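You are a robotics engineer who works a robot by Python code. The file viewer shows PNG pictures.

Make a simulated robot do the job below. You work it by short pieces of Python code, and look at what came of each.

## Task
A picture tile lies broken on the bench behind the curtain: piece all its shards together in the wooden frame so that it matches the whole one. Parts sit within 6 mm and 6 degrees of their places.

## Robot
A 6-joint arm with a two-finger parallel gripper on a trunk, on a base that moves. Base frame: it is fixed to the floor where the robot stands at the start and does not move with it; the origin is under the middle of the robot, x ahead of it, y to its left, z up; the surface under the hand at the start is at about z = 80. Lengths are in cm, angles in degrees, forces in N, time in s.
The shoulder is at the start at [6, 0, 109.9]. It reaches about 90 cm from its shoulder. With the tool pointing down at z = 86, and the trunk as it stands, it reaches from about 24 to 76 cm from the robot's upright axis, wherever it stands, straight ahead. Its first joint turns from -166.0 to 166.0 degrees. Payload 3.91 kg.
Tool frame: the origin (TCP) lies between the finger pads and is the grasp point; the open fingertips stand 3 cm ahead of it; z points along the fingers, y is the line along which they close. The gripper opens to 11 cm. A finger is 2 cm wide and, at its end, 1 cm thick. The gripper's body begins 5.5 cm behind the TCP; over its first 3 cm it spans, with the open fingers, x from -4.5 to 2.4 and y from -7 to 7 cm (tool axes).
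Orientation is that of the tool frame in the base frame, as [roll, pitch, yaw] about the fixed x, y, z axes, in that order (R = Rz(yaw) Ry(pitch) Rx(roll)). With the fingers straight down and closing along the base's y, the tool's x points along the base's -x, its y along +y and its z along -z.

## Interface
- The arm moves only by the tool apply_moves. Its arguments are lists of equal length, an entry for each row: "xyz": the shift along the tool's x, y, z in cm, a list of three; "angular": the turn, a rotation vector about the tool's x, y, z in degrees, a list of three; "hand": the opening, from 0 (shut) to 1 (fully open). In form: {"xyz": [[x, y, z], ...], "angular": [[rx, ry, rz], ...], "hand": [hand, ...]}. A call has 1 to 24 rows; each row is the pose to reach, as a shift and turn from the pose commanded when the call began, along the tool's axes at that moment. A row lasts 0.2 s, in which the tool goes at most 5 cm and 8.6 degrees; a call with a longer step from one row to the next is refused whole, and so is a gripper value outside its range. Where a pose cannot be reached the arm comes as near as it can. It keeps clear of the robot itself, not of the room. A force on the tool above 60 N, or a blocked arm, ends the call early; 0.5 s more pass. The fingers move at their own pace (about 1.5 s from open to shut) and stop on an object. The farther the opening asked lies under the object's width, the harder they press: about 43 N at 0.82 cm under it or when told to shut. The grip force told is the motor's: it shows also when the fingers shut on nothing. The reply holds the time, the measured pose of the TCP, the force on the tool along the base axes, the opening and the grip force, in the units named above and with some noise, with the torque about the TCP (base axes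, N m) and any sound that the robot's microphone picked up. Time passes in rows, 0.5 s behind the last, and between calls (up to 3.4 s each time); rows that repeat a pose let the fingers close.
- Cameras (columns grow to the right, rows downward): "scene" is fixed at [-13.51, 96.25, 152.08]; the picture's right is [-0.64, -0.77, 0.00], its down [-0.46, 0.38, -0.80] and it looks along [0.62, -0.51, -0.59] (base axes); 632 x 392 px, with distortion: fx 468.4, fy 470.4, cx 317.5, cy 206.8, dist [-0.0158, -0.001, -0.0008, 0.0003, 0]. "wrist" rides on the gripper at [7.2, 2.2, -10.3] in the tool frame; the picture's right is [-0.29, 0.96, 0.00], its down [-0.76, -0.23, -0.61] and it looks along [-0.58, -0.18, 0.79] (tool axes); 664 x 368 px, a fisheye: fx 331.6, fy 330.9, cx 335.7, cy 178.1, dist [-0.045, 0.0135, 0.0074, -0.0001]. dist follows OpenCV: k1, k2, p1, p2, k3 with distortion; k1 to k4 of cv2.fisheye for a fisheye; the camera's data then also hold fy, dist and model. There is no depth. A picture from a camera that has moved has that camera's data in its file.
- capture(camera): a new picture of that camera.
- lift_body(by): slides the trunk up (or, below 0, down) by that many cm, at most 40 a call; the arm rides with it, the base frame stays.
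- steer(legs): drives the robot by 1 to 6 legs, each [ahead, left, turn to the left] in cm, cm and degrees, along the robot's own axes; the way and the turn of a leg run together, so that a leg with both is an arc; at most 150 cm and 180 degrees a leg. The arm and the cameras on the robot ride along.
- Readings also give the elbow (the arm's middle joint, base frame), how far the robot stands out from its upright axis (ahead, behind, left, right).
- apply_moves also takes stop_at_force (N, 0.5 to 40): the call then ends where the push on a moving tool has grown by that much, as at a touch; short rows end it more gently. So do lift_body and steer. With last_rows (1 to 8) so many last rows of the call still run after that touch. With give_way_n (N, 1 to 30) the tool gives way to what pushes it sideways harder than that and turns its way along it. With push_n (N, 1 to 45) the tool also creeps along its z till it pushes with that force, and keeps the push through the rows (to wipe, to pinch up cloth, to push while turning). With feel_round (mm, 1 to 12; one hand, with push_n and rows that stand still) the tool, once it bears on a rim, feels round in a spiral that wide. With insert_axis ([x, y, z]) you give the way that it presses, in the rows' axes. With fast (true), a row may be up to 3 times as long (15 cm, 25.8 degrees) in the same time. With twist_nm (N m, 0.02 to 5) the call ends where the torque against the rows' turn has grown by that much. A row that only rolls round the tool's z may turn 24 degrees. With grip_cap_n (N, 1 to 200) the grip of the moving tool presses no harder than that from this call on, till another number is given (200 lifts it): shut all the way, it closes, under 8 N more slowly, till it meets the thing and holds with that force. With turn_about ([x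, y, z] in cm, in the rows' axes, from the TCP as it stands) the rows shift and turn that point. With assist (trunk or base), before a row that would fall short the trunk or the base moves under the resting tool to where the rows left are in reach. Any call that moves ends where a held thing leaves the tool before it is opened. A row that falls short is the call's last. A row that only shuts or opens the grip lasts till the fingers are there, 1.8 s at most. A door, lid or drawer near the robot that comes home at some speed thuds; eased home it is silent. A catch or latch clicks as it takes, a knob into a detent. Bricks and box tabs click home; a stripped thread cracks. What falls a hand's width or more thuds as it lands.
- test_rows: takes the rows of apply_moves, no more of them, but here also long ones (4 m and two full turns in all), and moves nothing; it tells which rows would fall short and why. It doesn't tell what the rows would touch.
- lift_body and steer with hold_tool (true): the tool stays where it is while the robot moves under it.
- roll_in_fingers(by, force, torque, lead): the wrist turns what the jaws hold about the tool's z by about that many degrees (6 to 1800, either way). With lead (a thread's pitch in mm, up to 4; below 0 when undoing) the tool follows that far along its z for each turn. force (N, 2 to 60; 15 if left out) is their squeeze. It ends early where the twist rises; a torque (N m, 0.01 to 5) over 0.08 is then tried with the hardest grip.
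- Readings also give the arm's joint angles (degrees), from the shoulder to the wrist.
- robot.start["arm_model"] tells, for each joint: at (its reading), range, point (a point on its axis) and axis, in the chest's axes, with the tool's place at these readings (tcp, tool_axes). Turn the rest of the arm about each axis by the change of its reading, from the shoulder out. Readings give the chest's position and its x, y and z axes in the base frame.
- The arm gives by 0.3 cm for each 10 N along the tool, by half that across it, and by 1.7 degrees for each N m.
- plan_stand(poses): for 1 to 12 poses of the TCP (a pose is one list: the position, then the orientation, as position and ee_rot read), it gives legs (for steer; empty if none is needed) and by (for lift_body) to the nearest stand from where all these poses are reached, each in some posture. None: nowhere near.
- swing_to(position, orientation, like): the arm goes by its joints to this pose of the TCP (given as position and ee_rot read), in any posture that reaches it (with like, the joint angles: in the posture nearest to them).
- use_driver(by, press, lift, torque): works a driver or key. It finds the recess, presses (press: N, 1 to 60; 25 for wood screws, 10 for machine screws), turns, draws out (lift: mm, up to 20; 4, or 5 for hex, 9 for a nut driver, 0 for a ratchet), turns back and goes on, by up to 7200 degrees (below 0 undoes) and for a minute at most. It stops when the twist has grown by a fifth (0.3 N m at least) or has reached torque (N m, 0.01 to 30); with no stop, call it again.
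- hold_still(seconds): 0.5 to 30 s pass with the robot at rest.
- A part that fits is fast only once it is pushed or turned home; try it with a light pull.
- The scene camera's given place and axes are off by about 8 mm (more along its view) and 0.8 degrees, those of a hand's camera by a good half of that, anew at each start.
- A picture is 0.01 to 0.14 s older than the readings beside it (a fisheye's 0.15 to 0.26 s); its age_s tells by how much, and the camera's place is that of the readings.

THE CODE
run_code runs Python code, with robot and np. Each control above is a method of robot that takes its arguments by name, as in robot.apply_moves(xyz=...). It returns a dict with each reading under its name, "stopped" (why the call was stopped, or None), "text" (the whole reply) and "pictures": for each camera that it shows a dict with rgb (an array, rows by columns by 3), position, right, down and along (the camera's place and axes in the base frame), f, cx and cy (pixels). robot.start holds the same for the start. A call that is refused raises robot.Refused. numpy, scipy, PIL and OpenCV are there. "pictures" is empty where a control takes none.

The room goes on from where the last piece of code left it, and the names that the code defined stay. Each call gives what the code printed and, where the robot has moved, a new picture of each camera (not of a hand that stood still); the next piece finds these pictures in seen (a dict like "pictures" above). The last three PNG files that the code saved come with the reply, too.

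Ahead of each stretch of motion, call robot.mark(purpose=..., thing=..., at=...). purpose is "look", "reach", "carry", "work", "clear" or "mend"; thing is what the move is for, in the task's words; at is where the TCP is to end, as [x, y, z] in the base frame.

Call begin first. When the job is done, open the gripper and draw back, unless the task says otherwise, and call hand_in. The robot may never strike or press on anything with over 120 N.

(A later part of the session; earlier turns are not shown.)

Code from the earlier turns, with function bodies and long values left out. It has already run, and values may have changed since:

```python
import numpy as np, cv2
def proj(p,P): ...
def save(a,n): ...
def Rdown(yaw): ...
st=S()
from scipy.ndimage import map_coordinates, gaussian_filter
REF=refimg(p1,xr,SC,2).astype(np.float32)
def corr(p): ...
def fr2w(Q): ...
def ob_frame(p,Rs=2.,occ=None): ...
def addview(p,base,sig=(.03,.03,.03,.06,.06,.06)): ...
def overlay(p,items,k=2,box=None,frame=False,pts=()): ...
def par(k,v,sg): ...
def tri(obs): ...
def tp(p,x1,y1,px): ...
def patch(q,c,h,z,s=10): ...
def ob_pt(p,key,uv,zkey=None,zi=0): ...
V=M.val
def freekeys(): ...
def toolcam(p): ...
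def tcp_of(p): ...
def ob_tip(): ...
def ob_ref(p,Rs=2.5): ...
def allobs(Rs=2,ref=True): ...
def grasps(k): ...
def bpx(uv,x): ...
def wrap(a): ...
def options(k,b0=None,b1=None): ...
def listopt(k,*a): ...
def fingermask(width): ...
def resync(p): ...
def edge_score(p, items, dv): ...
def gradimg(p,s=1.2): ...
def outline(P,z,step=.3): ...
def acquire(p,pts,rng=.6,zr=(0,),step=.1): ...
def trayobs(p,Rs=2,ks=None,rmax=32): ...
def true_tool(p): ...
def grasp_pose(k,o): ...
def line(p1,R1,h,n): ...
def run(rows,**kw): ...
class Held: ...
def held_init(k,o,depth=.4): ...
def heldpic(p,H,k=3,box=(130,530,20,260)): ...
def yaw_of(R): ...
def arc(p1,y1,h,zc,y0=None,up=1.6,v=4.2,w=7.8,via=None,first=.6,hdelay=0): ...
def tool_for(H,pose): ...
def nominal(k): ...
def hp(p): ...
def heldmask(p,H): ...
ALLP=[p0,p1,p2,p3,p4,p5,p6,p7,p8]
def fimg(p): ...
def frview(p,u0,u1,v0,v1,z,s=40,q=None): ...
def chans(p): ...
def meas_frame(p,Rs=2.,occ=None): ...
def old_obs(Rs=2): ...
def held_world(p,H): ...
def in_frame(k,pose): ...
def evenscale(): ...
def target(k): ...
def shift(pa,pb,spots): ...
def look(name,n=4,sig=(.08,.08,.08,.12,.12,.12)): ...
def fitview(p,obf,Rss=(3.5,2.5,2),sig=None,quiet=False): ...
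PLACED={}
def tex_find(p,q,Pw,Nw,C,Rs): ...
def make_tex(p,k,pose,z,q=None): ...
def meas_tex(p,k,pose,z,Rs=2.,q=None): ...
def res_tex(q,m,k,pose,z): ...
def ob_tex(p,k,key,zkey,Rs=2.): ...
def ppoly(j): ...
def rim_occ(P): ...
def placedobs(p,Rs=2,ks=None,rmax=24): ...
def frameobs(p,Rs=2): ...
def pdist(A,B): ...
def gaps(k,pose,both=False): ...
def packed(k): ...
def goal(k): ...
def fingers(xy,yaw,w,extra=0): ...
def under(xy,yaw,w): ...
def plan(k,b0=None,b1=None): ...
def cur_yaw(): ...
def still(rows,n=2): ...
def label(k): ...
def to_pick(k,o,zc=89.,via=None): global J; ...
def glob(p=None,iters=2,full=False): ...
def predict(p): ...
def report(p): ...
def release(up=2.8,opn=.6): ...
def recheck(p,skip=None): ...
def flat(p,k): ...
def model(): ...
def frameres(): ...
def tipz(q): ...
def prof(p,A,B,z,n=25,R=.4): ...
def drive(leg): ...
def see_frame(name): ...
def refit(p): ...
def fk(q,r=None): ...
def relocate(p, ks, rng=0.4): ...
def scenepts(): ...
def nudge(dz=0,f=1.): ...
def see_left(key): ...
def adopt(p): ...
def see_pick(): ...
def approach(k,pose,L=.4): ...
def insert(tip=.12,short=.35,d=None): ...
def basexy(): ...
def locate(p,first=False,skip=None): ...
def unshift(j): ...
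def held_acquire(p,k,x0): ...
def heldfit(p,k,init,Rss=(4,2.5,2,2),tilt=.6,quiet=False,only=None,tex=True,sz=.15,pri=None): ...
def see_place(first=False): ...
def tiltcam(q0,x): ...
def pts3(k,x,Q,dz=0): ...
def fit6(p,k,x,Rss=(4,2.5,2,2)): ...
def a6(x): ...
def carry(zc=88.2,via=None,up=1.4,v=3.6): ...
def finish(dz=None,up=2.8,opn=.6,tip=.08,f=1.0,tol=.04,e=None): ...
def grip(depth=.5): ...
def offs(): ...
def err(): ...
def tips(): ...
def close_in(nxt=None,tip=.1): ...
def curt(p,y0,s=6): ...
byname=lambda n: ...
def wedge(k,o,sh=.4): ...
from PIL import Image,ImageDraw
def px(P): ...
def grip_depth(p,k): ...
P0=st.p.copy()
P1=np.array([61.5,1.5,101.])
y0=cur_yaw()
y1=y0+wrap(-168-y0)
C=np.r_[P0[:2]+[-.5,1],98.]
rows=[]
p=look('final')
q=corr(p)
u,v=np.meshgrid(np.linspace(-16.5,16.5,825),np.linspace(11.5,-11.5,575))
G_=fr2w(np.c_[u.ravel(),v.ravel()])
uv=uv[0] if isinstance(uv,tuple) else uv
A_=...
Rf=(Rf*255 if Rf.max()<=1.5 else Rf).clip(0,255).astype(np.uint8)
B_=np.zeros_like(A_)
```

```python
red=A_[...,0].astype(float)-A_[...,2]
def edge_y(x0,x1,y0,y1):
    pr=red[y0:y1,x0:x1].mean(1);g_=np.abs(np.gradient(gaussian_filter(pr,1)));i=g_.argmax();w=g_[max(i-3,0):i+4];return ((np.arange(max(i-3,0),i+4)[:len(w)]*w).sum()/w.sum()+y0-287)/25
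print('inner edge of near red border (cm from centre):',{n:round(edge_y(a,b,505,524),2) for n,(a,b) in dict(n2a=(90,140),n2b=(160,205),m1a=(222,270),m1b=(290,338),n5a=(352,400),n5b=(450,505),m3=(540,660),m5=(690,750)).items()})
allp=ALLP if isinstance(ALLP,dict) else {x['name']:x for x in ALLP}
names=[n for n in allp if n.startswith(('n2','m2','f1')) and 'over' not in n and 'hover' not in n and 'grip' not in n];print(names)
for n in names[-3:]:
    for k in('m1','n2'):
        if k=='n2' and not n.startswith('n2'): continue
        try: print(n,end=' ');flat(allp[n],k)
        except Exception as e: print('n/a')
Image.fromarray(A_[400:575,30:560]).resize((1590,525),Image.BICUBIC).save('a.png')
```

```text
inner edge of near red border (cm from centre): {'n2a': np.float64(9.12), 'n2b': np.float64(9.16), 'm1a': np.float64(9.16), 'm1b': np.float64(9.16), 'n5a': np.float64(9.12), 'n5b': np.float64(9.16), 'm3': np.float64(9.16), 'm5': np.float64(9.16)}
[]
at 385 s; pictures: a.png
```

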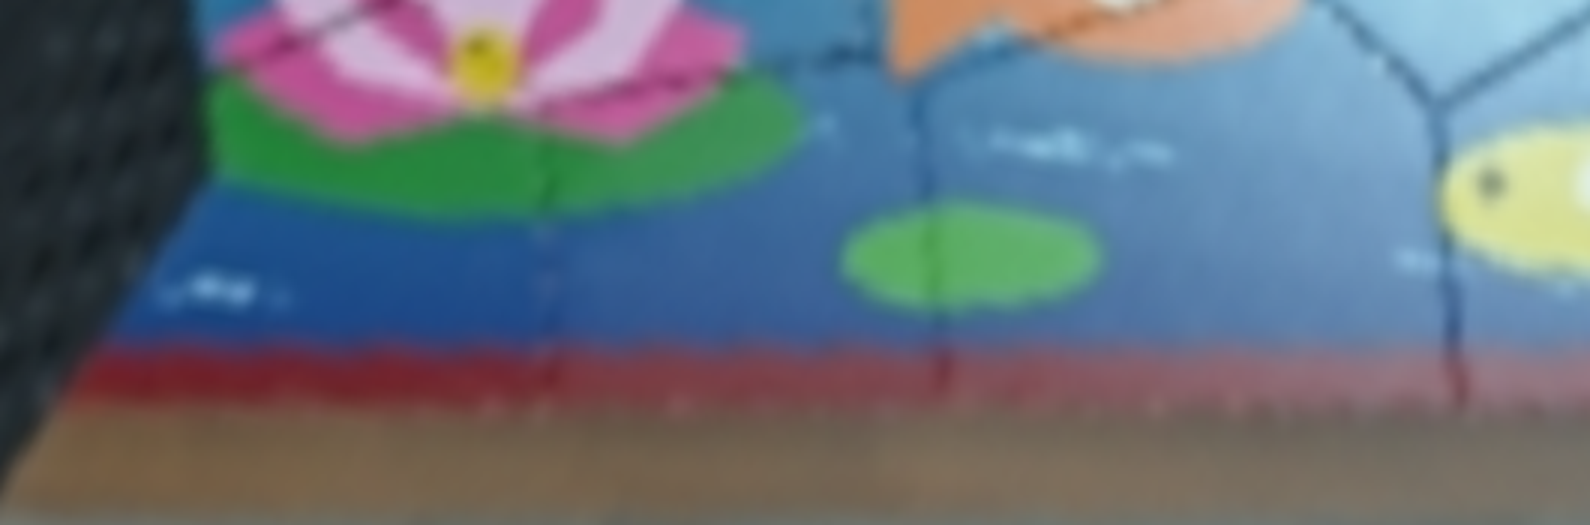

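Request:
hand_in()

```text
Handed in.
```

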